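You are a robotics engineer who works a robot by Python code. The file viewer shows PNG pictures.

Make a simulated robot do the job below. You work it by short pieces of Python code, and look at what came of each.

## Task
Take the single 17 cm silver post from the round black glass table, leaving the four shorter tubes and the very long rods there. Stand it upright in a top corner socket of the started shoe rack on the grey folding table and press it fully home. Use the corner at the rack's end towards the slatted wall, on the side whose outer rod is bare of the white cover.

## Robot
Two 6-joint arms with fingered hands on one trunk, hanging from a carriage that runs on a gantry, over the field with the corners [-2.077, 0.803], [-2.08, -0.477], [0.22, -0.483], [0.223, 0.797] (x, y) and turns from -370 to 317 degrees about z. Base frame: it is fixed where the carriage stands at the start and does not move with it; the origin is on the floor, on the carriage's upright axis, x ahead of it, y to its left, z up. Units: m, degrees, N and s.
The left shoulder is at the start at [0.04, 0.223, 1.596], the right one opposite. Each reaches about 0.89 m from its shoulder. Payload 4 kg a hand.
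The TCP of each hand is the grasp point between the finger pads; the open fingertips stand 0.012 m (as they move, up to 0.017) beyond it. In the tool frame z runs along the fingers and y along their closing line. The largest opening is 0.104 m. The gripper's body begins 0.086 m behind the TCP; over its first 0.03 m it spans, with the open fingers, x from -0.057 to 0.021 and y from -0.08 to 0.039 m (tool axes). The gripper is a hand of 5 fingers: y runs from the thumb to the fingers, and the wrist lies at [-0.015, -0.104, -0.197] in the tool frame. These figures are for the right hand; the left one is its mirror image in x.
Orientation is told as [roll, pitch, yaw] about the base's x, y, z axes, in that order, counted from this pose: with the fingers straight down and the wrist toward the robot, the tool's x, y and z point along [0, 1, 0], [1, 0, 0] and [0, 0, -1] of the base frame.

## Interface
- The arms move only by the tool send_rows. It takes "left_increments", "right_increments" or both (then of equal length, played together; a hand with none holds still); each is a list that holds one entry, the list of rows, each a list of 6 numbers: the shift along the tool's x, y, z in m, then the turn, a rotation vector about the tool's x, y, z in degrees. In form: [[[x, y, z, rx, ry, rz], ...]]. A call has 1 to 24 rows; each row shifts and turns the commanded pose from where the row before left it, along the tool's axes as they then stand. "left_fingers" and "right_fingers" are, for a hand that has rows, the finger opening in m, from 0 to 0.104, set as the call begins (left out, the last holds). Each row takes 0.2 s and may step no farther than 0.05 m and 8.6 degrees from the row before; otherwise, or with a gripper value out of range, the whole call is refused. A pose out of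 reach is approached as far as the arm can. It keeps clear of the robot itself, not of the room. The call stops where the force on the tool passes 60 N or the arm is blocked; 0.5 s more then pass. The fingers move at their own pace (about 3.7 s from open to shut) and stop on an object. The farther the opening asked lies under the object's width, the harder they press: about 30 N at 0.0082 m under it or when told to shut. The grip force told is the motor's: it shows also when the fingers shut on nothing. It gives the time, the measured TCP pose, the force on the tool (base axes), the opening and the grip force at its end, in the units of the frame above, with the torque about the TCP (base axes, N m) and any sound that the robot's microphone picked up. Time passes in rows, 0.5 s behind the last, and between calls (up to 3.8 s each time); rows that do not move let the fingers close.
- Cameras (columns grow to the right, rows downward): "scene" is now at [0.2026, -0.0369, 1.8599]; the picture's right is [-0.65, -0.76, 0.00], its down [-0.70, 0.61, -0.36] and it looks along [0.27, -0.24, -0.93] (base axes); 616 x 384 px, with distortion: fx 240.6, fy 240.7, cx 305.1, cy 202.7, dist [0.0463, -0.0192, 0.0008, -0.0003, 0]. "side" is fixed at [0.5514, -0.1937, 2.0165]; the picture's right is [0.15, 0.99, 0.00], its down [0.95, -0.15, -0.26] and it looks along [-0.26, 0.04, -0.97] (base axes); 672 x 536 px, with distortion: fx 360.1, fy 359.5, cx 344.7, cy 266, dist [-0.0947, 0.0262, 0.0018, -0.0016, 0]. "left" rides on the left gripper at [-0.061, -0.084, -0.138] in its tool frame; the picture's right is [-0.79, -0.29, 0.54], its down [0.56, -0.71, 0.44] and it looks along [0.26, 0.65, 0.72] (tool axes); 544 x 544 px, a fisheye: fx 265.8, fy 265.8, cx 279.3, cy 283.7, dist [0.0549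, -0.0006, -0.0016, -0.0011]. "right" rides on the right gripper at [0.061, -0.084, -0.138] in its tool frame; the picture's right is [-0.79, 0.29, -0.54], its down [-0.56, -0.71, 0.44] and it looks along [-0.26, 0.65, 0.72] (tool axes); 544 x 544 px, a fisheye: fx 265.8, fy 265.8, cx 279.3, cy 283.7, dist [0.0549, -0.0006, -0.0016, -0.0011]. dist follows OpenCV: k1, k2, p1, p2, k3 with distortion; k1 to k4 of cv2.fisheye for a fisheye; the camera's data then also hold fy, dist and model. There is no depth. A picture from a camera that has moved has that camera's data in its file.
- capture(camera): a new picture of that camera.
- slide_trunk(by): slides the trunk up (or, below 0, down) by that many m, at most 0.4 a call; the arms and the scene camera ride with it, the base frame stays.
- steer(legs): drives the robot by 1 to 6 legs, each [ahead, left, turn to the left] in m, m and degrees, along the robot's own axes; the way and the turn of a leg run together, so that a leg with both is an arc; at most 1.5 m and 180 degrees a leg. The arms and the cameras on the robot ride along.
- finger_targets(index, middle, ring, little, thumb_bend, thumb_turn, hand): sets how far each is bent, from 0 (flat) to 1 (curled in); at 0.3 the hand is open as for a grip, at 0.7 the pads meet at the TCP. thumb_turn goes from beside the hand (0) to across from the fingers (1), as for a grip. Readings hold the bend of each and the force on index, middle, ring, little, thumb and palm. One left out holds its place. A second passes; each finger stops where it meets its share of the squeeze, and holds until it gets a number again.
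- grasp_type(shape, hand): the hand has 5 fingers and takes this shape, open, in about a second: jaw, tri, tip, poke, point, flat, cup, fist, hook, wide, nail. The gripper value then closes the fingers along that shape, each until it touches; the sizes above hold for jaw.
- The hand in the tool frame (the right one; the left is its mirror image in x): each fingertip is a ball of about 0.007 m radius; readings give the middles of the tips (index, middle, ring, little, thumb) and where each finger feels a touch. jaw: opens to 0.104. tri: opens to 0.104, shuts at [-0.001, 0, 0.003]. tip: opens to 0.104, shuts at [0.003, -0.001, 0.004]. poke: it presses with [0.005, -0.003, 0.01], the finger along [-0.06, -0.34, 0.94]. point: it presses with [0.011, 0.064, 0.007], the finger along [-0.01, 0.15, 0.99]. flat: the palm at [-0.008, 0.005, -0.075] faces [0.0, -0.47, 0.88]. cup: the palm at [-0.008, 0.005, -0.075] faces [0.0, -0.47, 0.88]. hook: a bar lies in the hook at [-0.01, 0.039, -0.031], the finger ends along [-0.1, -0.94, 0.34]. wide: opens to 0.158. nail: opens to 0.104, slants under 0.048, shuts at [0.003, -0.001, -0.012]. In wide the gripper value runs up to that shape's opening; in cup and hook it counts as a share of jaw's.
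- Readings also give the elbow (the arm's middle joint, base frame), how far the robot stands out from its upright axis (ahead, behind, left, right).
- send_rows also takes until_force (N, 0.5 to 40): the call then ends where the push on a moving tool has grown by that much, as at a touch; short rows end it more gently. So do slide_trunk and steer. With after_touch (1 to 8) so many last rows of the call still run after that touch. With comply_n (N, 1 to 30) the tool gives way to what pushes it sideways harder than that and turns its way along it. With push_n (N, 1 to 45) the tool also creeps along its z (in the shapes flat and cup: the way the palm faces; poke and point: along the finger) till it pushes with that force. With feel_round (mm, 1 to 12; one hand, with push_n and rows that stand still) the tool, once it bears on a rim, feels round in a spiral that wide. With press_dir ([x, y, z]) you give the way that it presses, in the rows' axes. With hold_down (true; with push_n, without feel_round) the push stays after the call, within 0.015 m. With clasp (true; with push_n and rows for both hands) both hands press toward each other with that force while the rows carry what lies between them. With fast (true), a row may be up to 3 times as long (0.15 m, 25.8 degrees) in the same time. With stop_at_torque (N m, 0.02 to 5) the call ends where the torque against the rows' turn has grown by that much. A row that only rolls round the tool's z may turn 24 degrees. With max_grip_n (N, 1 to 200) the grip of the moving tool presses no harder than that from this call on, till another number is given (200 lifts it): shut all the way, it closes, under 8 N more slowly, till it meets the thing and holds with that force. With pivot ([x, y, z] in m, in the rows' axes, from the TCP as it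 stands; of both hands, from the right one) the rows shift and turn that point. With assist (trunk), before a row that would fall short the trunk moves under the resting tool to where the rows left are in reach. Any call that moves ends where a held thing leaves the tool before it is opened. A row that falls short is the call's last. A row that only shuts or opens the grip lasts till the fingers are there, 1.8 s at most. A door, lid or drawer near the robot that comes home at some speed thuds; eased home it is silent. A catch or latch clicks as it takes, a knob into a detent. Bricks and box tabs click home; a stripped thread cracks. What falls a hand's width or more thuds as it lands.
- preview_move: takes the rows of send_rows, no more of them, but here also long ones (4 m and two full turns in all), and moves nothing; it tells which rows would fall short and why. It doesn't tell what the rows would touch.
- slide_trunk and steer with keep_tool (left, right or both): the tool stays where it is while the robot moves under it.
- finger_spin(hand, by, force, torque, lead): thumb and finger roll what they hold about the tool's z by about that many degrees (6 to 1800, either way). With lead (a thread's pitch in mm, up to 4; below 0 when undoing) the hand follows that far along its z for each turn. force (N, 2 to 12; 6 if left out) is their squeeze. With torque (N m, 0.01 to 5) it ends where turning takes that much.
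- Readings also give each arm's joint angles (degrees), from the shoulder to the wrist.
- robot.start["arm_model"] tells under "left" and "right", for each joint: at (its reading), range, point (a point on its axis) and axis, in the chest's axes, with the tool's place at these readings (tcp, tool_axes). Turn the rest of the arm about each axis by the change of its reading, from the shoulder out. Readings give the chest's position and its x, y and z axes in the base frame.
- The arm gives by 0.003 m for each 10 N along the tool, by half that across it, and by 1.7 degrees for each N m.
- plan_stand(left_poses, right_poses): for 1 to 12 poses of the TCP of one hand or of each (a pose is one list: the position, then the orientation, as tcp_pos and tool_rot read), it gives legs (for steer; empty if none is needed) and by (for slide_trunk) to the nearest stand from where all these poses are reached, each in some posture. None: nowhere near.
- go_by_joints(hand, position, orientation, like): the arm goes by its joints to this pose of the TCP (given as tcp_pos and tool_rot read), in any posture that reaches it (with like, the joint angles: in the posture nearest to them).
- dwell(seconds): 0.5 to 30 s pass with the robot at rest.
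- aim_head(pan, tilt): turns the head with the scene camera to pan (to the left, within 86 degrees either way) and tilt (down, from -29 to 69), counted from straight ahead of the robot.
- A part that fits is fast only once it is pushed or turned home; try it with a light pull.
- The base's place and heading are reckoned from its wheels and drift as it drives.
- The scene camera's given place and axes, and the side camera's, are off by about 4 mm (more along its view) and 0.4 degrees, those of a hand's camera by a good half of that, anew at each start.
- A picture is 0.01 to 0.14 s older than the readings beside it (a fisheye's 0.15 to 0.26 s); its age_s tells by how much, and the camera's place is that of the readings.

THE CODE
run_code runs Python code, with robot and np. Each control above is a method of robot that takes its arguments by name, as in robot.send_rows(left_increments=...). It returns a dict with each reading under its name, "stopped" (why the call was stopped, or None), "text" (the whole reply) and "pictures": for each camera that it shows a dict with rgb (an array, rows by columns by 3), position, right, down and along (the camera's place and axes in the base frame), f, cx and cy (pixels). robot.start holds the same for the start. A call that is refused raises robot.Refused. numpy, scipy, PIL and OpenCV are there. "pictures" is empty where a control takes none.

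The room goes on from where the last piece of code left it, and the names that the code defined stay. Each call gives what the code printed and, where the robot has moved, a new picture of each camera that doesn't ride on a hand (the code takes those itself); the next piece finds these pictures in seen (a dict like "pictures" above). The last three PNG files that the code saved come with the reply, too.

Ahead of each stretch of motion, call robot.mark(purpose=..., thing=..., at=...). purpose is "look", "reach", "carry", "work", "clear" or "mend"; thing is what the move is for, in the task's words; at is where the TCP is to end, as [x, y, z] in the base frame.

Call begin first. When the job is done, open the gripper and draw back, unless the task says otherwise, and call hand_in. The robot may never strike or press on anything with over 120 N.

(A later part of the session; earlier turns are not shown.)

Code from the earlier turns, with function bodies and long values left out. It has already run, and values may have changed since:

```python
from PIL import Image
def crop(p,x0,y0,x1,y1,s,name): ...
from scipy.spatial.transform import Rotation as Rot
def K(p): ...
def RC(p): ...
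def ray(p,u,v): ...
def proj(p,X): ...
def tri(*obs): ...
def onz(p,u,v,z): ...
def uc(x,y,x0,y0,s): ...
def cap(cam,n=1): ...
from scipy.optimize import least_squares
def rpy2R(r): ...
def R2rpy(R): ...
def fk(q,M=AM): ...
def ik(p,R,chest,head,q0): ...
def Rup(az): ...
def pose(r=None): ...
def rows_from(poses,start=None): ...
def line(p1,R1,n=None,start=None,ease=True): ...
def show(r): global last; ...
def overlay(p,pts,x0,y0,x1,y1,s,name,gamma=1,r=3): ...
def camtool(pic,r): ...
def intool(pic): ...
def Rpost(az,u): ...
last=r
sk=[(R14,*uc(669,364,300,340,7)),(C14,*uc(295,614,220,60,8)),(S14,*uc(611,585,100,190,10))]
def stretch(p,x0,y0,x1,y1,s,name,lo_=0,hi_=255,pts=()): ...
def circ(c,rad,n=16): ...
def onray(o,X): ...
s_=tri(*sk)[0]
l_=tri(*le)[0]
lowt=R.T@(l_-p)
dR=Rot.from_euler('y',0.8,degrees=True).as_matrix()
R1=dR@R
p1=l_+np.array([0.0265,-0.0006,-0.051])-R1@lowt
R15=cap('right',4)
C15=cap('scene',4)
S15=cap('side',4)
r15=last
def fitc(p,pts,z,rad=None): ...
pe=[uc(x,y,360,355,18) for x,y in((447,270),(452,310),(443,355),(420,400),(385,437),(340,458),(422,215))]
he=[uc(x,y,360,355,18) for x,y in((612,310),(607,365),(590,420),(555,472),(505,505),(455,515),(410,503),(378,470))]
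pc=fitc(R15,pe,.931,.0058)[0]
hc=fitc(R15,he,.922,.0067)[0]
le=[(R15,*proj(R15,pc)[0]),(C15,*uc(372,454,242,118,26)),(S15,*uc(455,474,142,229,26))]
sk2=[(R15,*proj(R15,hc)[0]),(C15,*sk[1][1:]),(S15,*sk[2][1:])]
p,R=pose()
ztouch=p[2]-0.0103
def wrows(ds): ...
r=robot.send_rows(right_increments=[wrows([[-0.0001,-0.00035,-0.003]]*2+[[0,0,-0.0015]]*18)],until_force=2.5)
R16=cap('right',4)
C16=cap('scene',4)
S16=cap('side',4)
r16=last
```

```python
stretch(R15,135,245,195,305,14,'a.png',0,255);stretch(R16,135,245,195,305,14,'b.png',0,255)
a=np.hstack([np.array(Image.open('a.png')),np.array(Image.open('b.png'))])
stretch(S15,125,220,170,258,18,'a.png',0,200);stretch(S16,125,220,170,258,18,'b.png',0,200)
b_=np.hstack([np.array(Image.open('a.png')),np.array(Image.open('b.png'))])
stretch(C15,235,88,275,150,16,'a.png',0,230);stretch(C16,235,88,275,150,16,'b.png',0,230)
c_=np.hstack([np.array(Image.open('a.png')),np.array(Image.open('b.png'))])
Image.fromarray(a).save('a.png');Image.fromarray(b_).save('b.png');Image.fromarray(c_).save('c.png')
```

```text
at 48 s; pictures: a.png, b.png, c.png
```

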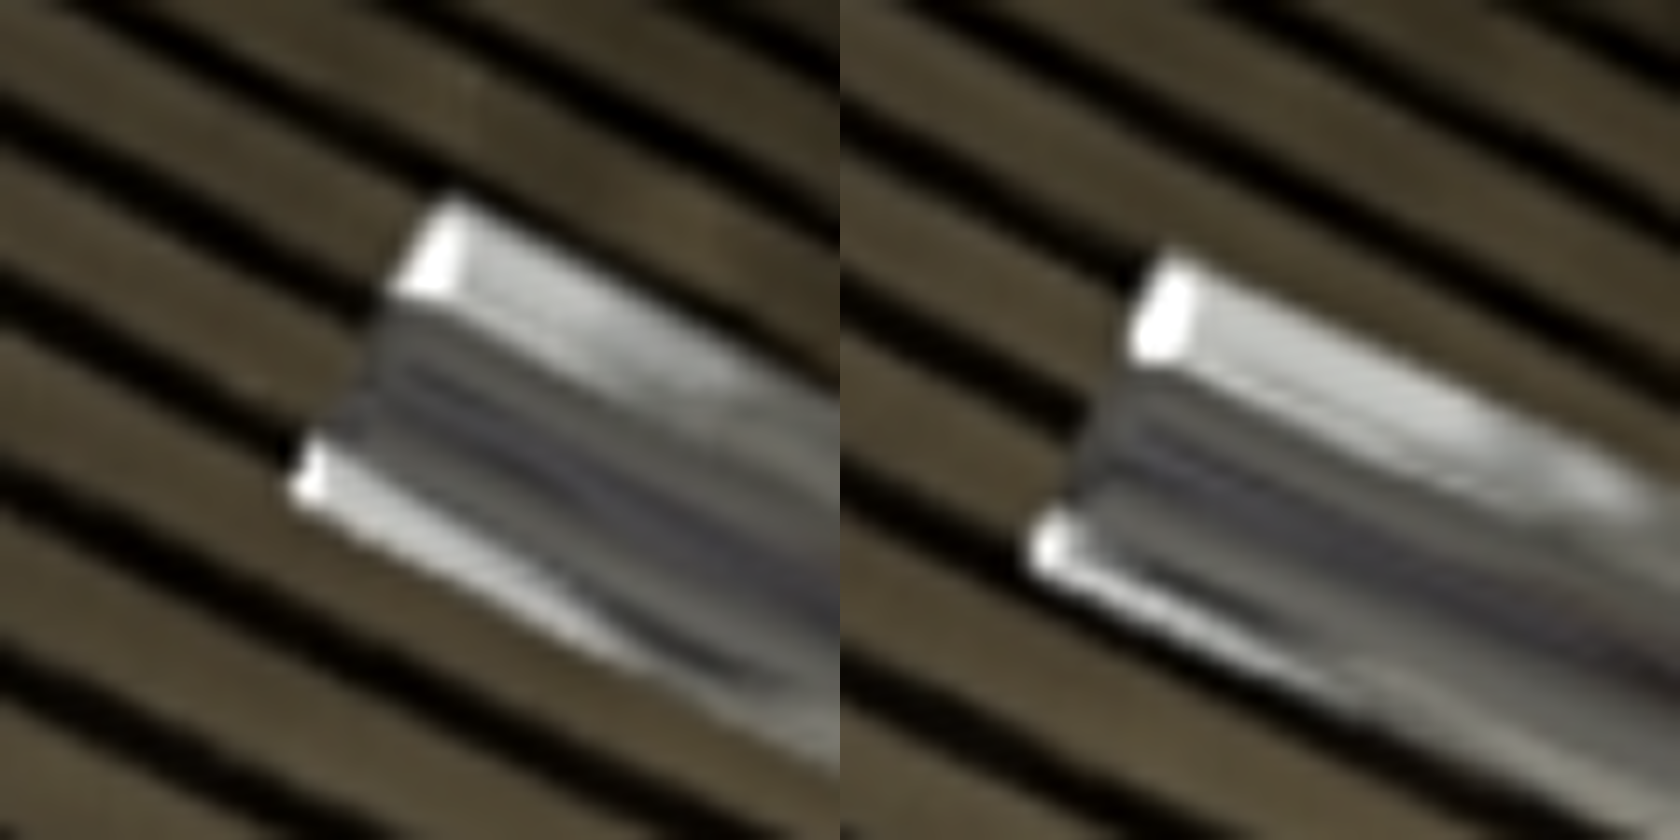

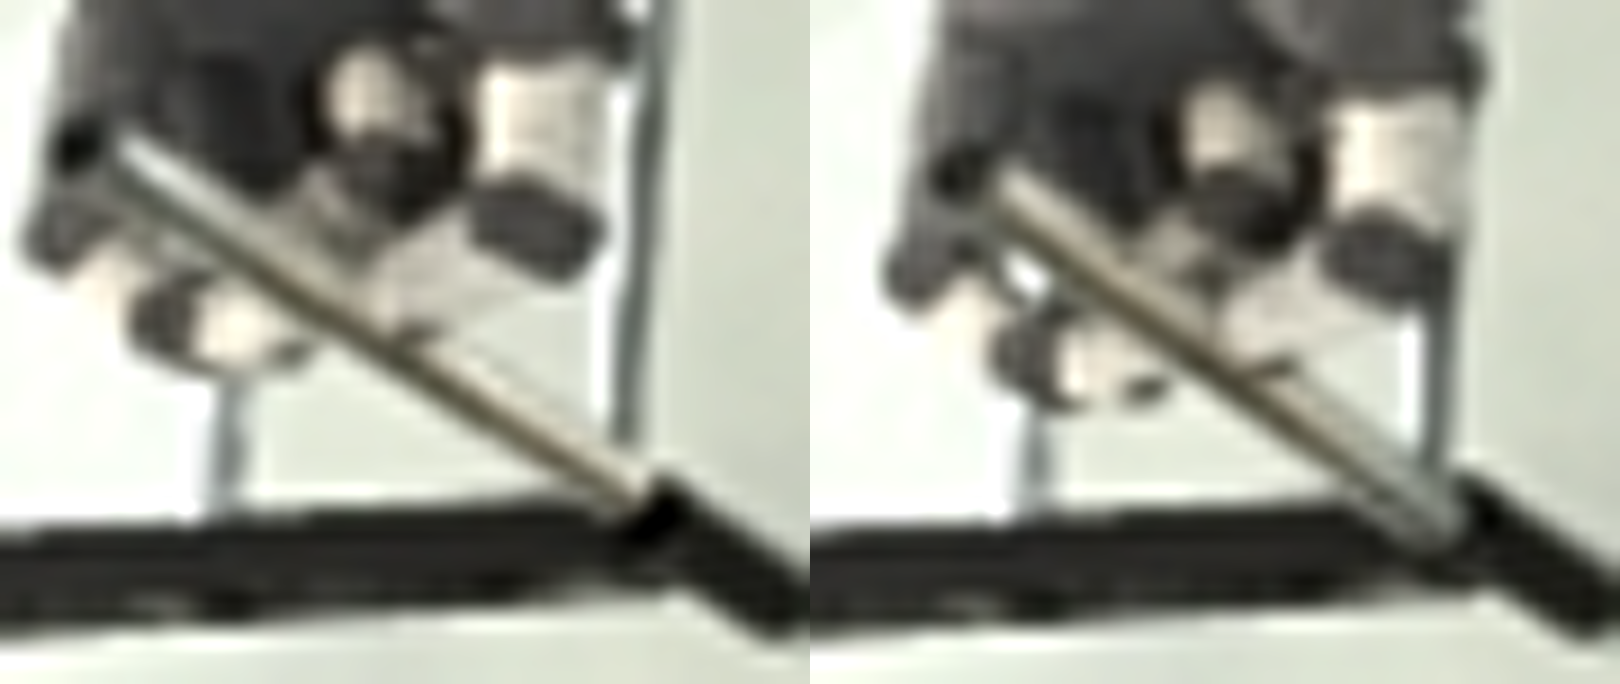

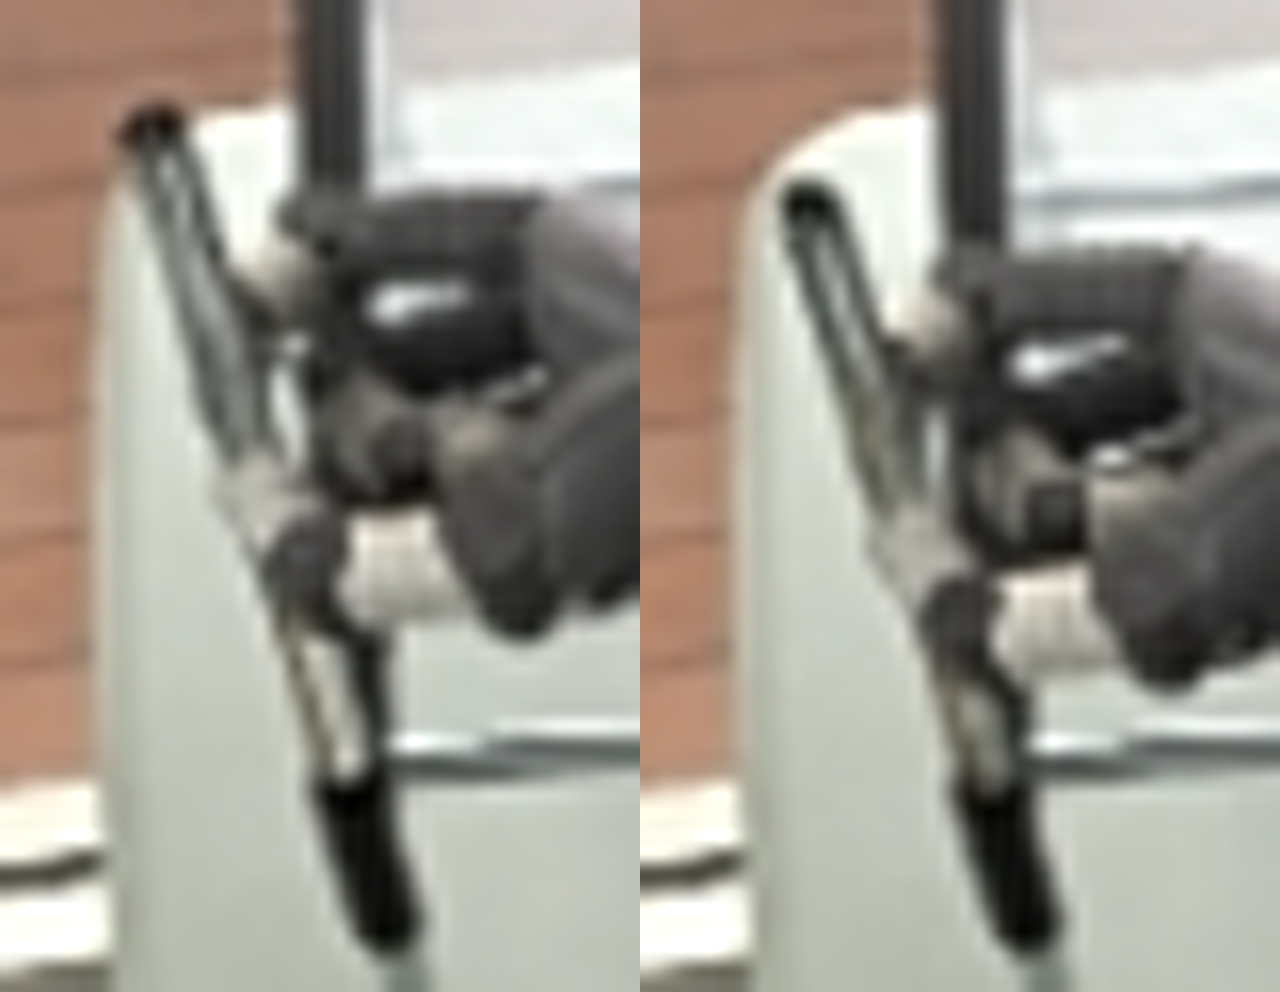

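```python
t15=tri((R15,*uc(370,347,135,245,14)),(C15,*uc(150,126,235,88,16)),(S15,*uc(88,143,125,220,18)))
t16=tri((R16,*uc(1098-840,408,135,245,14)),(C16,*uc(810-640,203,235,88,16)),(S16,*uc(967-810,170,125,220,18)))
print(t15,t16,t16[0]-t15[0],R16['position']-R15['position'],pose(r16)[0]-pose(r15)[0])
he16=[uc(x,y,360,355,18) for x,y in((420,260),(405,320),(375,375),(335,415),(280,438),(225,438),(185,420),(172,395))]
print(fitc(R16,he16,.922),fitc(R16,he16,.922,.0070),fitc(R15,he,.922,.0070))
R16b=cap('right',12)
stretch(R16b,360,355,400,395,24,'a.png',0,110)
print(robot.dwell.__doc__)
```

```text
(array([ 0.1056, -0.7346,  1.1061]), [0.0012, 0.0035, 0.0031]) (array([ 0.1057, -0.7312,  1.0921]), [0.0016, 0.0039, 0.0029]) [ 0.0001  0.0034 -0.0141] [ 0.0012 -0.001  -0.0169] [ 0.0007 -0.0002 -0.0143]
(array([ 0.1039, -0.735 ,  0.922 ]), np.float64(0.007409427710915439), np.float64(0.00016917880971714736)) (array([ 0.1037, -0.7345,  0.922 ]), np.float64(0.006), np.float64(0.00029047386004877034)) (array([ 0.1045, -0.7349,  0.922 ]), np.float64(0.006), np.float64(0.00019064603032676285))
None
at 48 s; pictures: a.png
```

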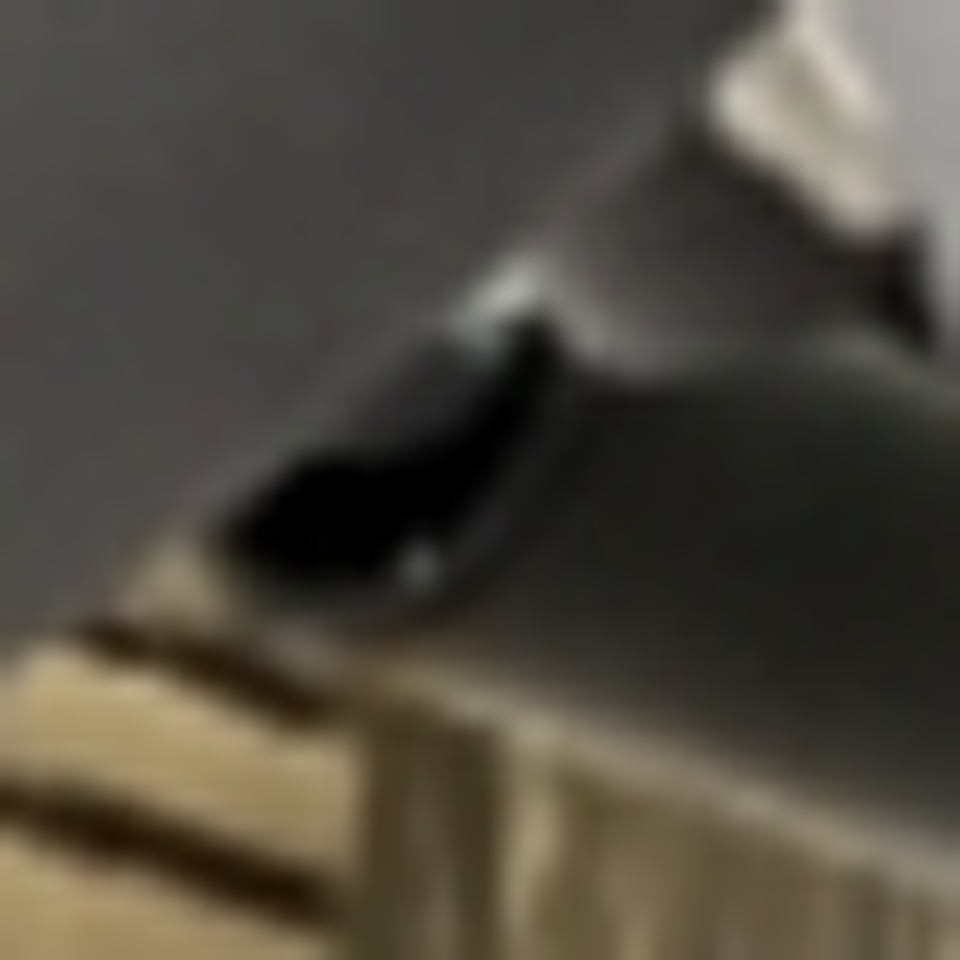

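```python
pe16=[uc(x,y,360,355,24) for x,y in((335,452),(395,450),(450,410),(490,355),(518,310))]
he16=[uc(x,y,360,355,24) for x,y in((562,345),(540,420),(505,485),(460,545),(385,583),(310,585),(255,568),(228,535))]
for rp,rh in((.006,.007),(.0058,.0068),(.0062,.0072)):
    pc=fitc(R16b,pe16,.922,rp);hc=fitc(R16b,he16,.922,rh);print(pc,hc,hc[0]-pc[0])
stretch(R16b,360,355,400,395,24,'a.png',0,110,[(circ(pc[0],.0062),(255,0,0)),(circ(hc[0],.0072),(0,255,0))])
print(last['text'])
```

```text
(array([ 0.104 , -0.7382,  0.922 ]), np.float64(0.006), np.float64(0.00017012592483648357)) (array([ 0.1038, -0.7345,  0.922 ]), np.float64(0.006), np.float64(0.0003801937276213911)) [-0.0002  0.0037  0.    ]
(array([ 0.1039, -0.738 ,  0.922 ]), np.float64(0.006), np.float64(0.0001745897206969797)) (array([ 0.1037, -0.7343,  0.922 ]), np.float64(0.006), np.float64(0.0005120771176952126)) [-0.0002  0.0037  0.    ]
(array([ 0.1041, -0.7384,  0.922 ]), np.float64(0.006), np.float64(0.00016599825373073487)) (array([ 0.1039, -0.7348,  0.922 ]), np.float64(0.006), np.float64(0.0002568389256742227)) [-0.0003  0.0036  0.    ]
time_s: 47.8
left_tcp_pos: [0.634, -0.3084, 0.8607]
left_tool_rot: [0.0, 0.1, -59.9]
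left_ft_force: [-0.1, 0.2, 0.3]
left_ft_torque: [0.02, 0.01, 0.0]
left_width: 0.1039
left_grasp_force: 0.0
left_shape: jaw
left_bend: [0.3, 0.3, 0.3, 0.3, 0.3, 0.98]
left_finger forces: [0.0, 0.0, 0.1, 0.1, 0.0, 0.1]
left_fingertips: [[-0.0109, 0.0577, 0.0036], [0.0098, 0.0585, 0.0042], [0.0312, 0.0595, 0.0005], [0.0556, 0.0552, -0.0181], [-0.0004, -0.0588, 0.0019]]
left_joint angles: [21.3, 19.5, 0.0, 72.8, 22.2, -58.2, -6.6]
left_elbow: [0.3545, 0.0017, 1.0637]
right_tcp_pos: [0.1161, -0.7321, 1.0068]
right_tool_rot: [89.0, 9.0, -85.1]
right_ft_force: [-0.7, 0.1, -0.6]
right_ft_torque: [-0.03, 0.01, 0.02]
right_width: 0.0085
right_grasp_force: 6.0
right_shape: nail
right_bend: [0.75, 1.0, 1.0, 1.0, 0.5, 1.0]
right_finger forces: [5.0, 0.0, 0.1, 0.1, 5.0, 0.1]
right_fingertips: [[0.0067, 0.0084, -0.012], [-0.0093, -0.0016, -0.0577], [-0.0268, -0.0045, -0.0657], [-0.0438, -0.0069, -0.07], [0.0018, -0.0134, -0.0127]]
right_touch: [[0.0061, 0.0045, -0.0129], -, -, -, [0.0014, -0.0078, -0.0132]]
right_joint angles: [25.1, 15.2, 0.0, 70.1, 84.7, -35.5, 25.7]
right_elbow: [-0.1993, -0.3456, 1.069]
right joints allow a turn about the tool's z of: [90.0, 0.0]
trunk travel left (down, up): [-0.529, 0.271]
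robot x, y, heading: [-0.0293, -0.0098, -59.6]
stands out: [0.736, 0.094, 0.487, 0.426]
chest position: [-0.0314, -0.0087, 1.3552]
chest axes: [[0.5013, -0.8653, 0.0], [0.8653, 0.5013, 0.0], [0.0, 0.0, 1.0]]
head pan, tilt: [-40.9, 68.8]
stopped in row 10 (right hand): the force on the tool changed by as much as was asked; the commanded pose now lies on the row's line, as far along as the tool got
at 48 s; pictures: a.png
```

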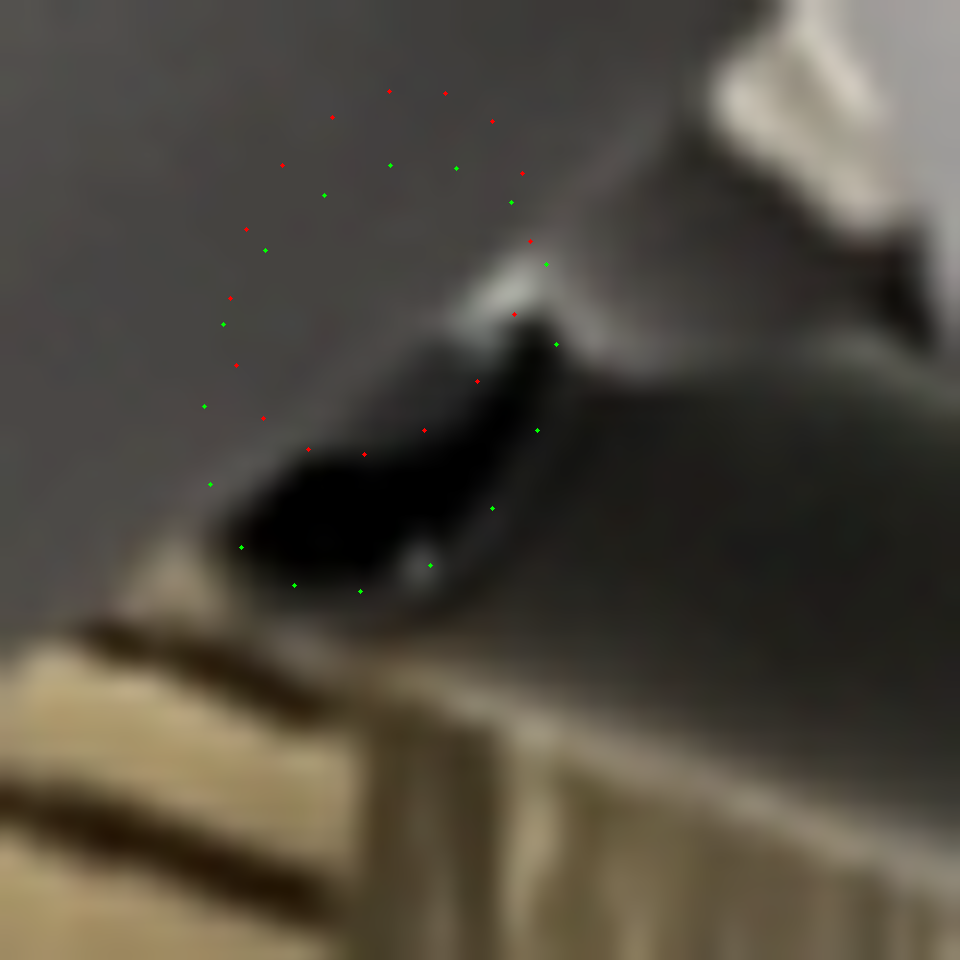

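```python
robot.mark(purpose='mend',thing='17 cm silver post',at=[0.116,-0.732,0.99])
p,R=pose();ctr=np.array([0.0037,-0.0015,-0.013]);pin=p+R@ctr
R1=Rot.from_euler('x',2.4,degrees=True).as_matrix()@R
ps=[(p+[0,0,.001],R)]+line(pin+[0,0,.001]-R1@ctr,R1,n=3,start=(p+[0,0,.001],R))
show(robot.send_rows(right_increments=[rows_from(ps)]))
R17=cap('right',10);C17=cap('scene',5);S17=cap('side',5);r17=last
stretch(R17,360,355,400,395,24,'a.png',0,150)
stretch(C17,242,118,272,153,26,'b.png',0,220)
stretch(S17,142,229,176,263,26,'c.png',0,220)
```

```text
stopped None
  time_s 48.8
  right_tcp_pos [0.1149, -0.7325, 1.007]
  right_tool_rot [89.2, 11.3, -84.9]
  right_ft_force [-0.2, 0.2, 0.5]
  right_ft_torque [-0.02, 0.02, 0.04]
  right_width 0.0088
  right_grasp_force 6.4
  right_shape nail
  right_bend [0.75, 1.0, 1.0, 1.0, 0.5, 1.0]
  right_finger forces [5.2, 0.1, 0.0, 0.0, 5.2, 0.0]
  right_fingertips [[0.0074, 0.009, -0.012], [-0.0093, -0.0016, -0.0577], [-0.0268, -0.0045, -0.0657], [-0.0438, -0.0069, -0.07], [0.0018, -0.0134, -0.0127]]
  right_touch [[0.0065, 0.0034, -0.013], None, None, None, [0.0019, -0.0074, -0.0129]]
  right_joint angles [25.0, 15.0, 0.0, 71.1, 81.4, -36.2, 30.6]
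  right_elbow [-0.1979, -0.3438, 1.066]
  robot x, y, heading [-0.0293, -0.0098, -59.6]
  chest position [-0.0314, -0.0087, 1.3552]
at 49 s; pictures: scene, side, a.png, b.png, c.png
```

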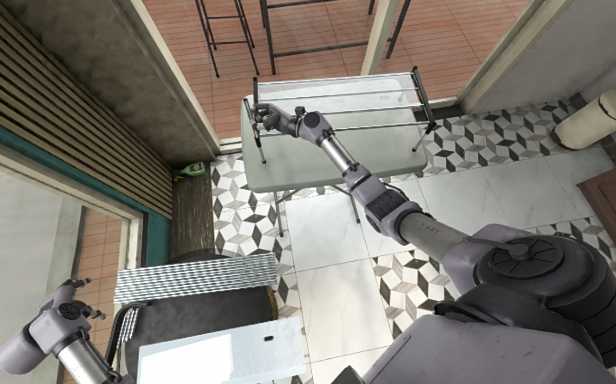

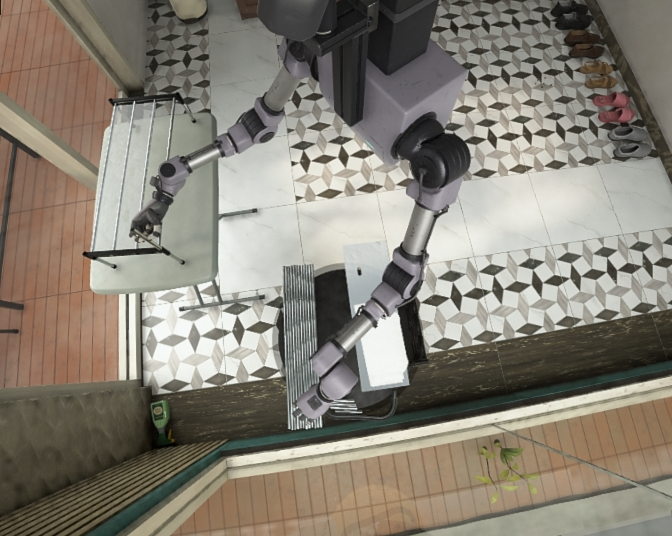

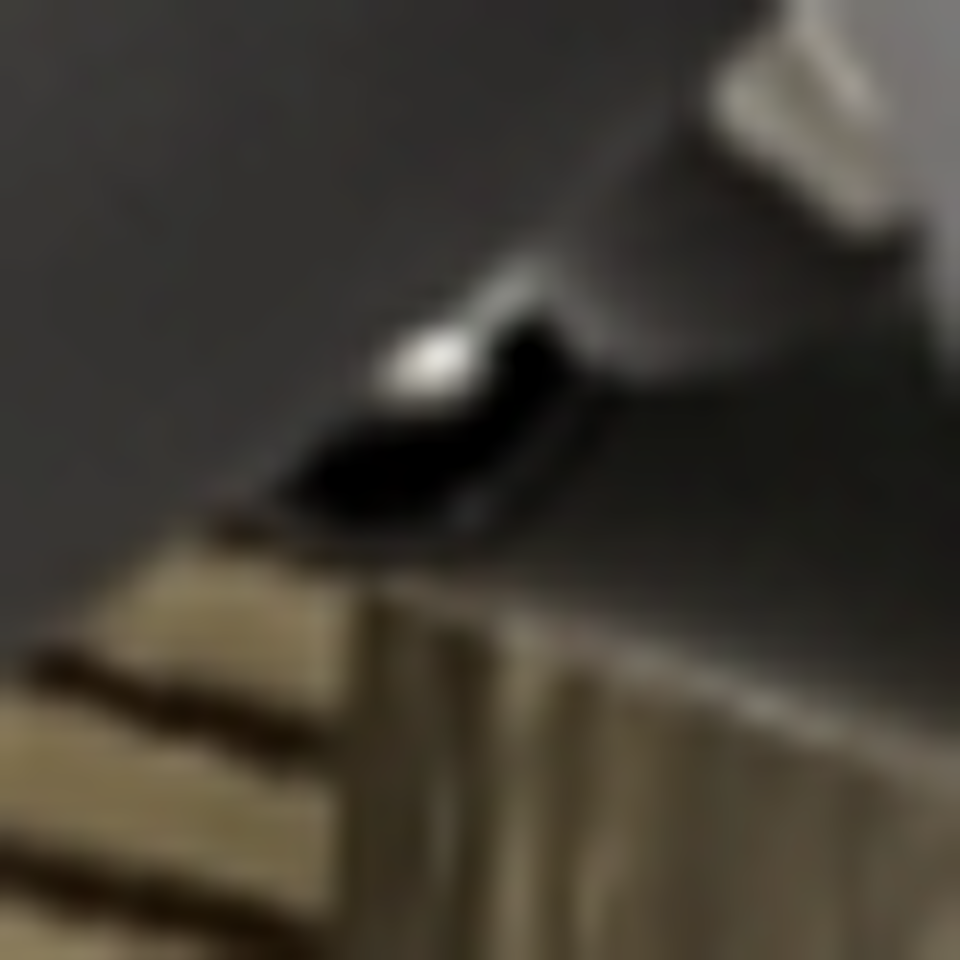

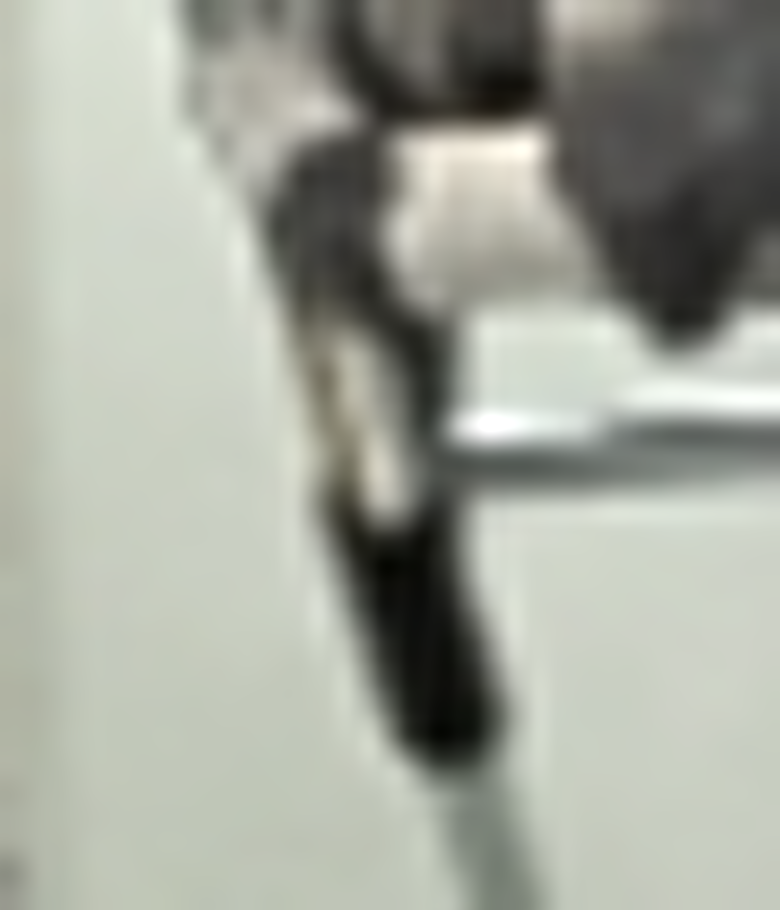

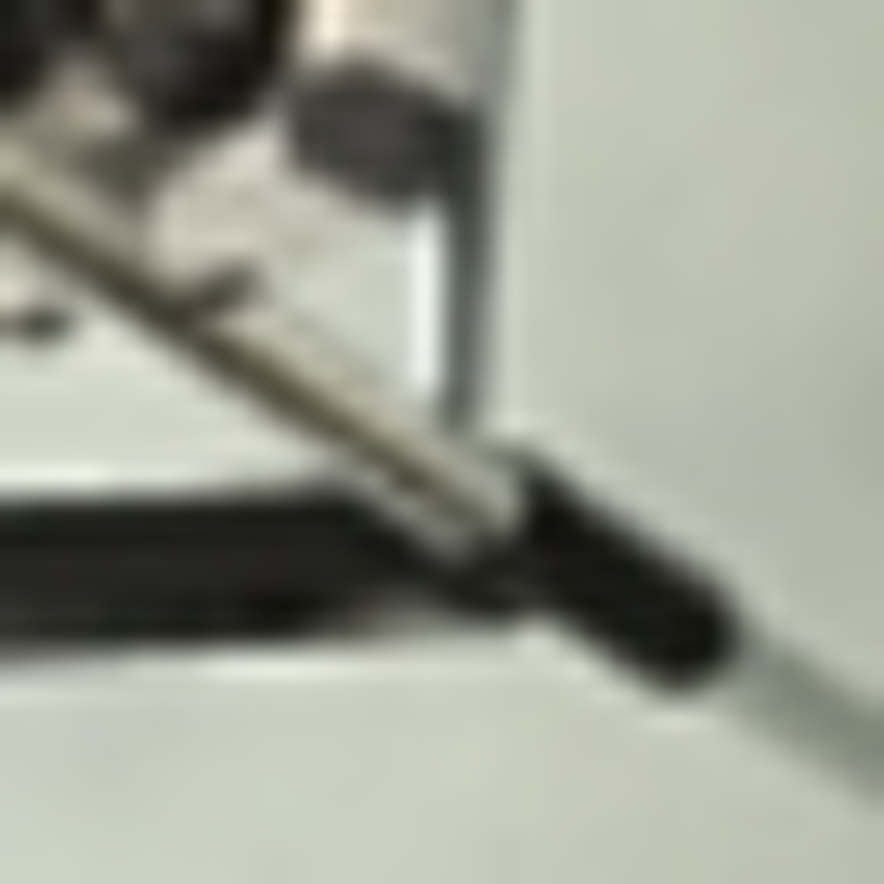

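```python
def side_by(items,name):
    ims=[]
    for it in items:
        stretch(it[0],*it[1:6],'tmp.png',*it[6:]);ims.append(np.array(Image.open('tmp.png')))
    import os;os.remove('tmp.png');Image.fromarray(np.hstack(ims)).save(name)
he17=[uc(x,y,360,355,24) for x,y in((570,360),(540,415),(490,470),(420,515),(360,524),(315,515),(285,492))]
hc=fitc(R17,he17,.922,.0072);print(hc)
for dz in (0,.001,.002): pc=fitc(R17,pe16,.922+dz,.0062);print(dz,hc[0]-pc[0])
side_by([(R16,135,245,195,305,14,0,255),(R17,135,245,195,305,14,0,255)],'a.png')
side_by([(R16b,362,360,392,385,28,0,90),(R17,362,360,392,385,28,0,90,[(circ(pc[0],.0062),(255,0,0)),(circ(hc[0],.0072),(0,255,0))])],'b.png')
sS=onray(sk[2],s_);sC=onray(sk[1],s_)
def col(c): return [(circ(c,.006),(255,0,0)),([c+[0,0,h] for h in np.arange(-.16,.171,.01)],(0,255,0))]
side_by([(S17,125,215,175,265,18,0,220,col(sS)),(C17,235,95,275,145,18,0,230,col(sC))],'c.png')
```

```text
(array([ 0.1029, -0.7342,  0.922 ]), np.float64(0.006), np.float64(0.00016351071731923912))
0 [-0.0012  0.0015  0.    ]
0.001 [-0.0004  0.0012 -0.001 ]
0.002 [ 0.0003  0.0008 -0.002 ]
at 49 s; pictures: a.png, b.png, c.png
```

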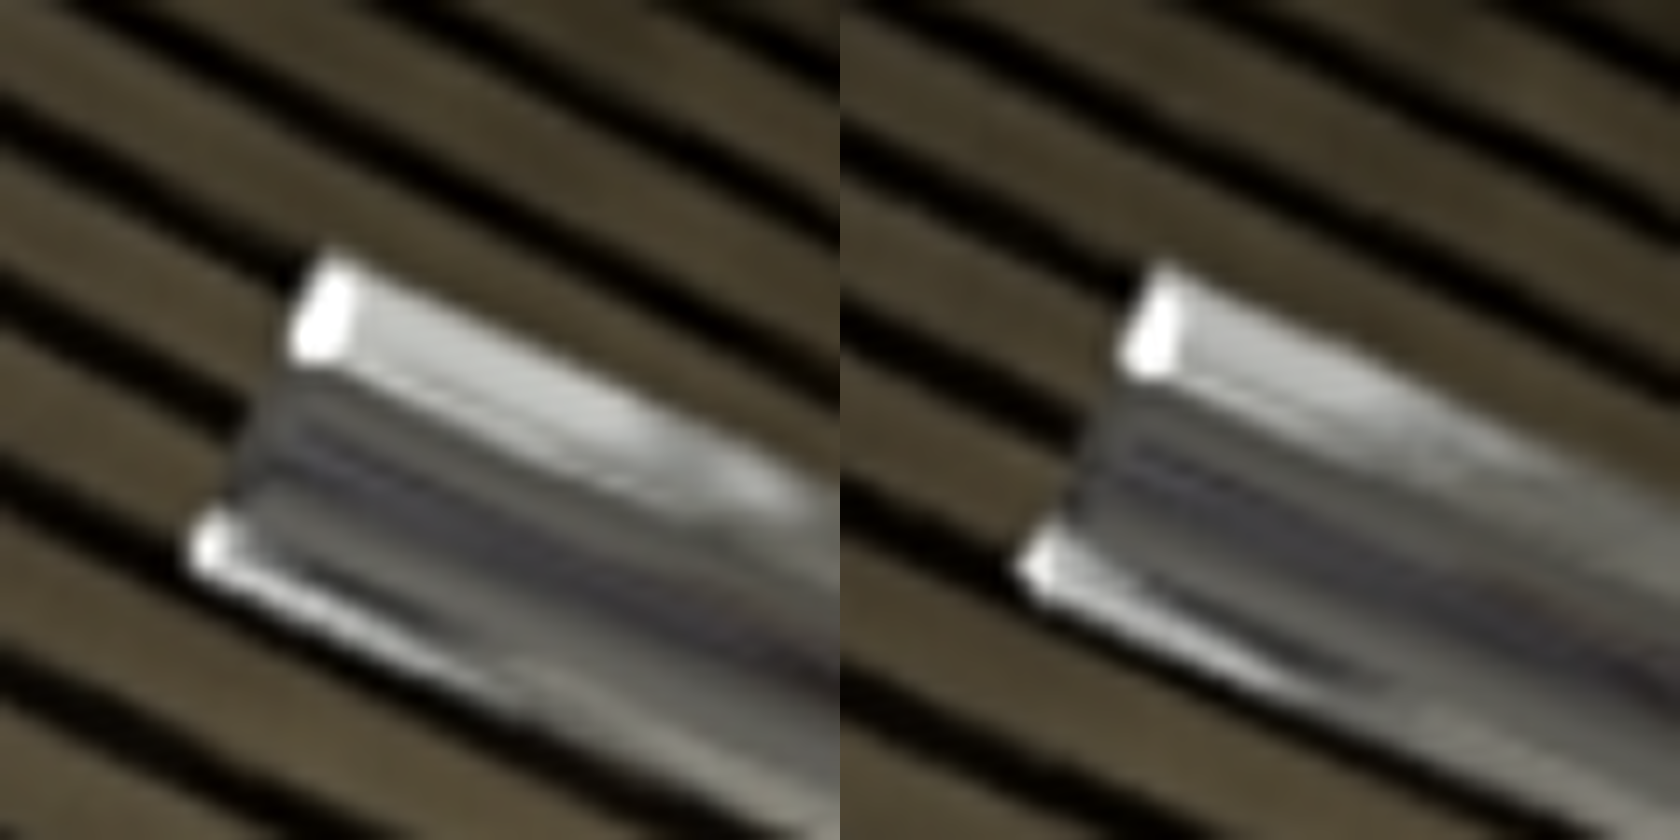

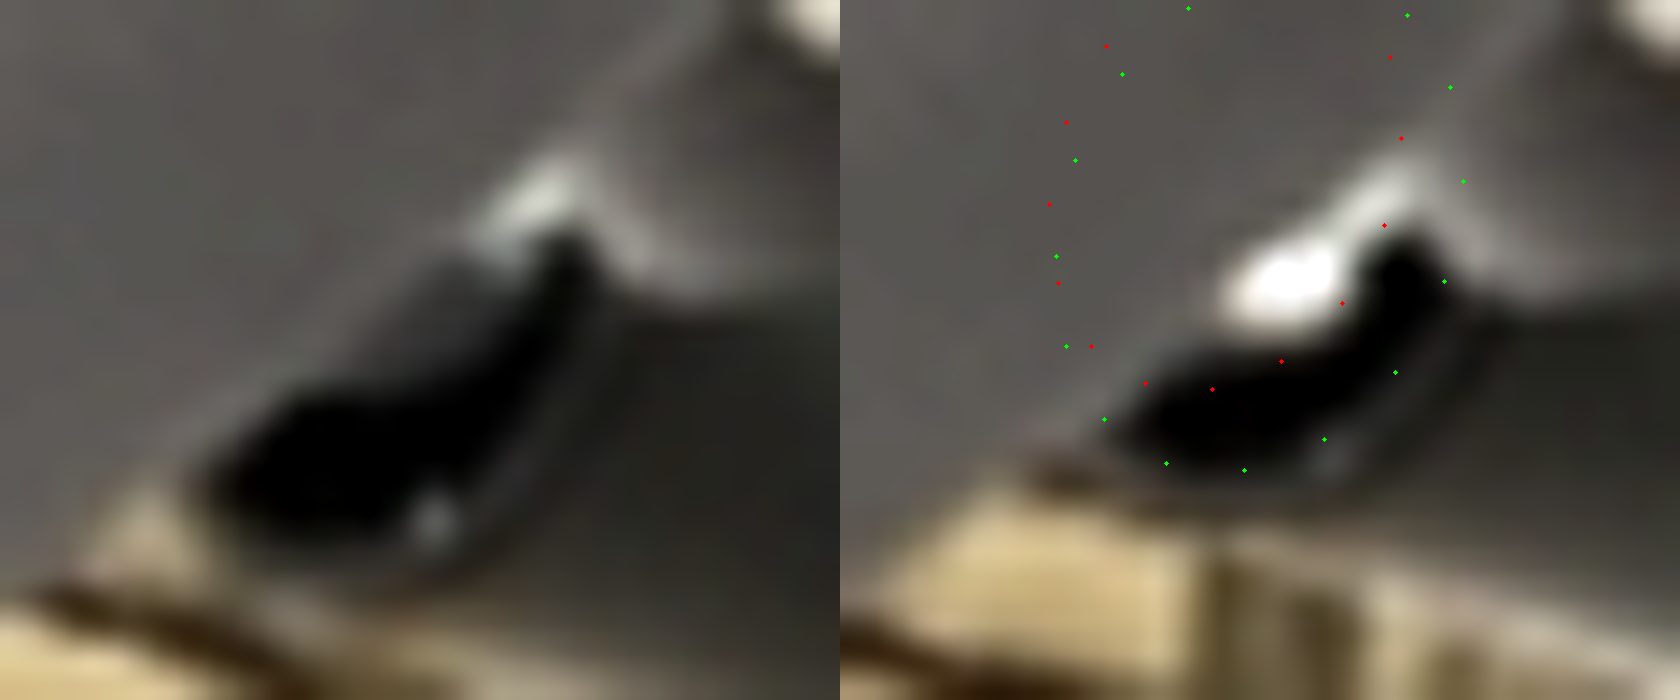

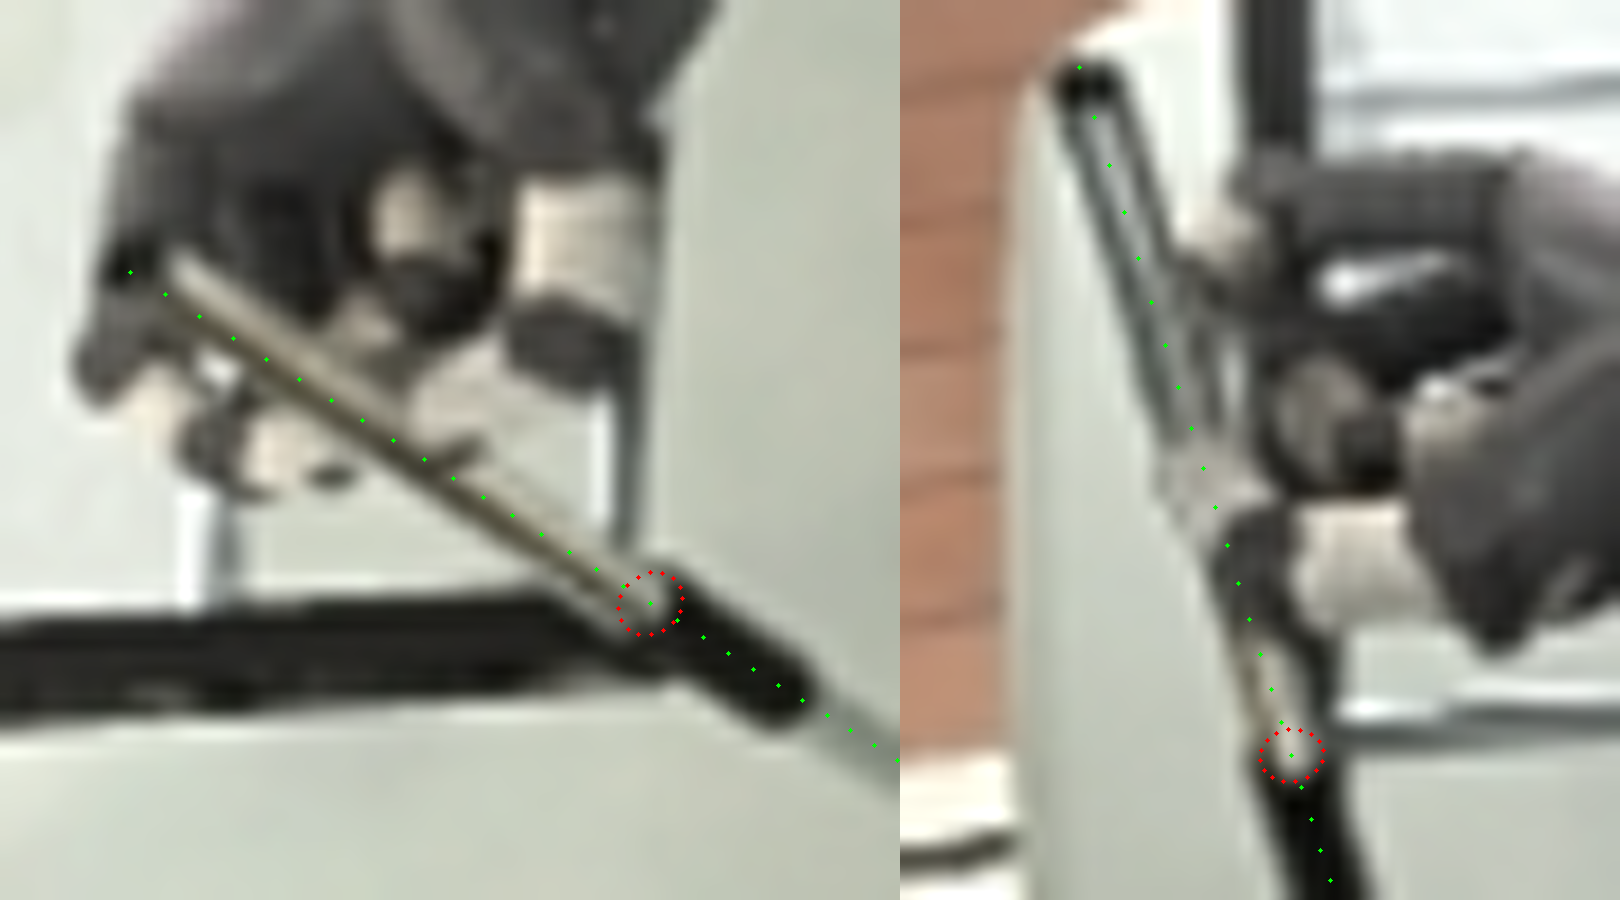

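```python
p,R=pose();pin=p+R@ctr
R1=Rot.from_euler('x',1.1,degrees=True).as_matrix()@R
ps=line(pin+[-.0005,.0004,.0005]-R1@ctr,R1,n=2,ease=False)
show(robot.send_rows(right_increments=[rows_from(ps)]))
R18=cap('right',10);C18=cap('scene',5);S18=cap('side',5);r18=last
side_by([(R17,135,245,195,305,14,0,255),(R18,135,245,195,305,14,0,255)],'a.png')
side_by([(R18,362,360,392,385,28,0,90),(R18,362,360,392,385,28,0,200)],'b.png')
side_by([(S18,125,215,175,265,18,0,220,col(sS)),(C18,235,95,275,145,18,0,230,col(sC))],'c.png')
```

```text
stopped None
  time_s 49.7
  right_tcp_pos [0.1146, -0.7319, 1.0086]
  right_tool_rot [89.6, 12.2, -84.9]
  right_ft_force [0.3, -0.6, 0.5]
  right_ft_torque [-0.03, -0.02, -0.03]
  right_width 0.0088
  right_grasp_force 5.6
  right_shape nail
  right_bend [0.75, 1.0, 1.0, 1.0, 0.5, 1.0]
  right_finger forces [5.2, 0.0, 0.1, 0.1, 5.2, 0.0]
  right_fingertips [[0.0074, 0.009, -0.012], [-0.0093, -0.0016, -0.0577], [-0.0268, -0.0045, -0.0657], [-0.0438, -0.0069, -0.07], [0.0018, -0.0134, -0.0127]]
  right_touch [[0.0058, 0.0041, -0.0126], None, None, None, [0.0017, -0.0073, -0.0132]]
  right_joint angles [24.7, 15.0, 0.0, 71.8, 80.3, -36.5, 32.7]
  right_elbow [-0.1969, -0.3429, 1.0644]
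  robot x, y, heading [-0.0293, -0.0097, -59.6]
  chest position [-0.0315, -0.0087, 1.3552]
at 50 s; pictures: scene, side, a.png, b.png, c.png
```

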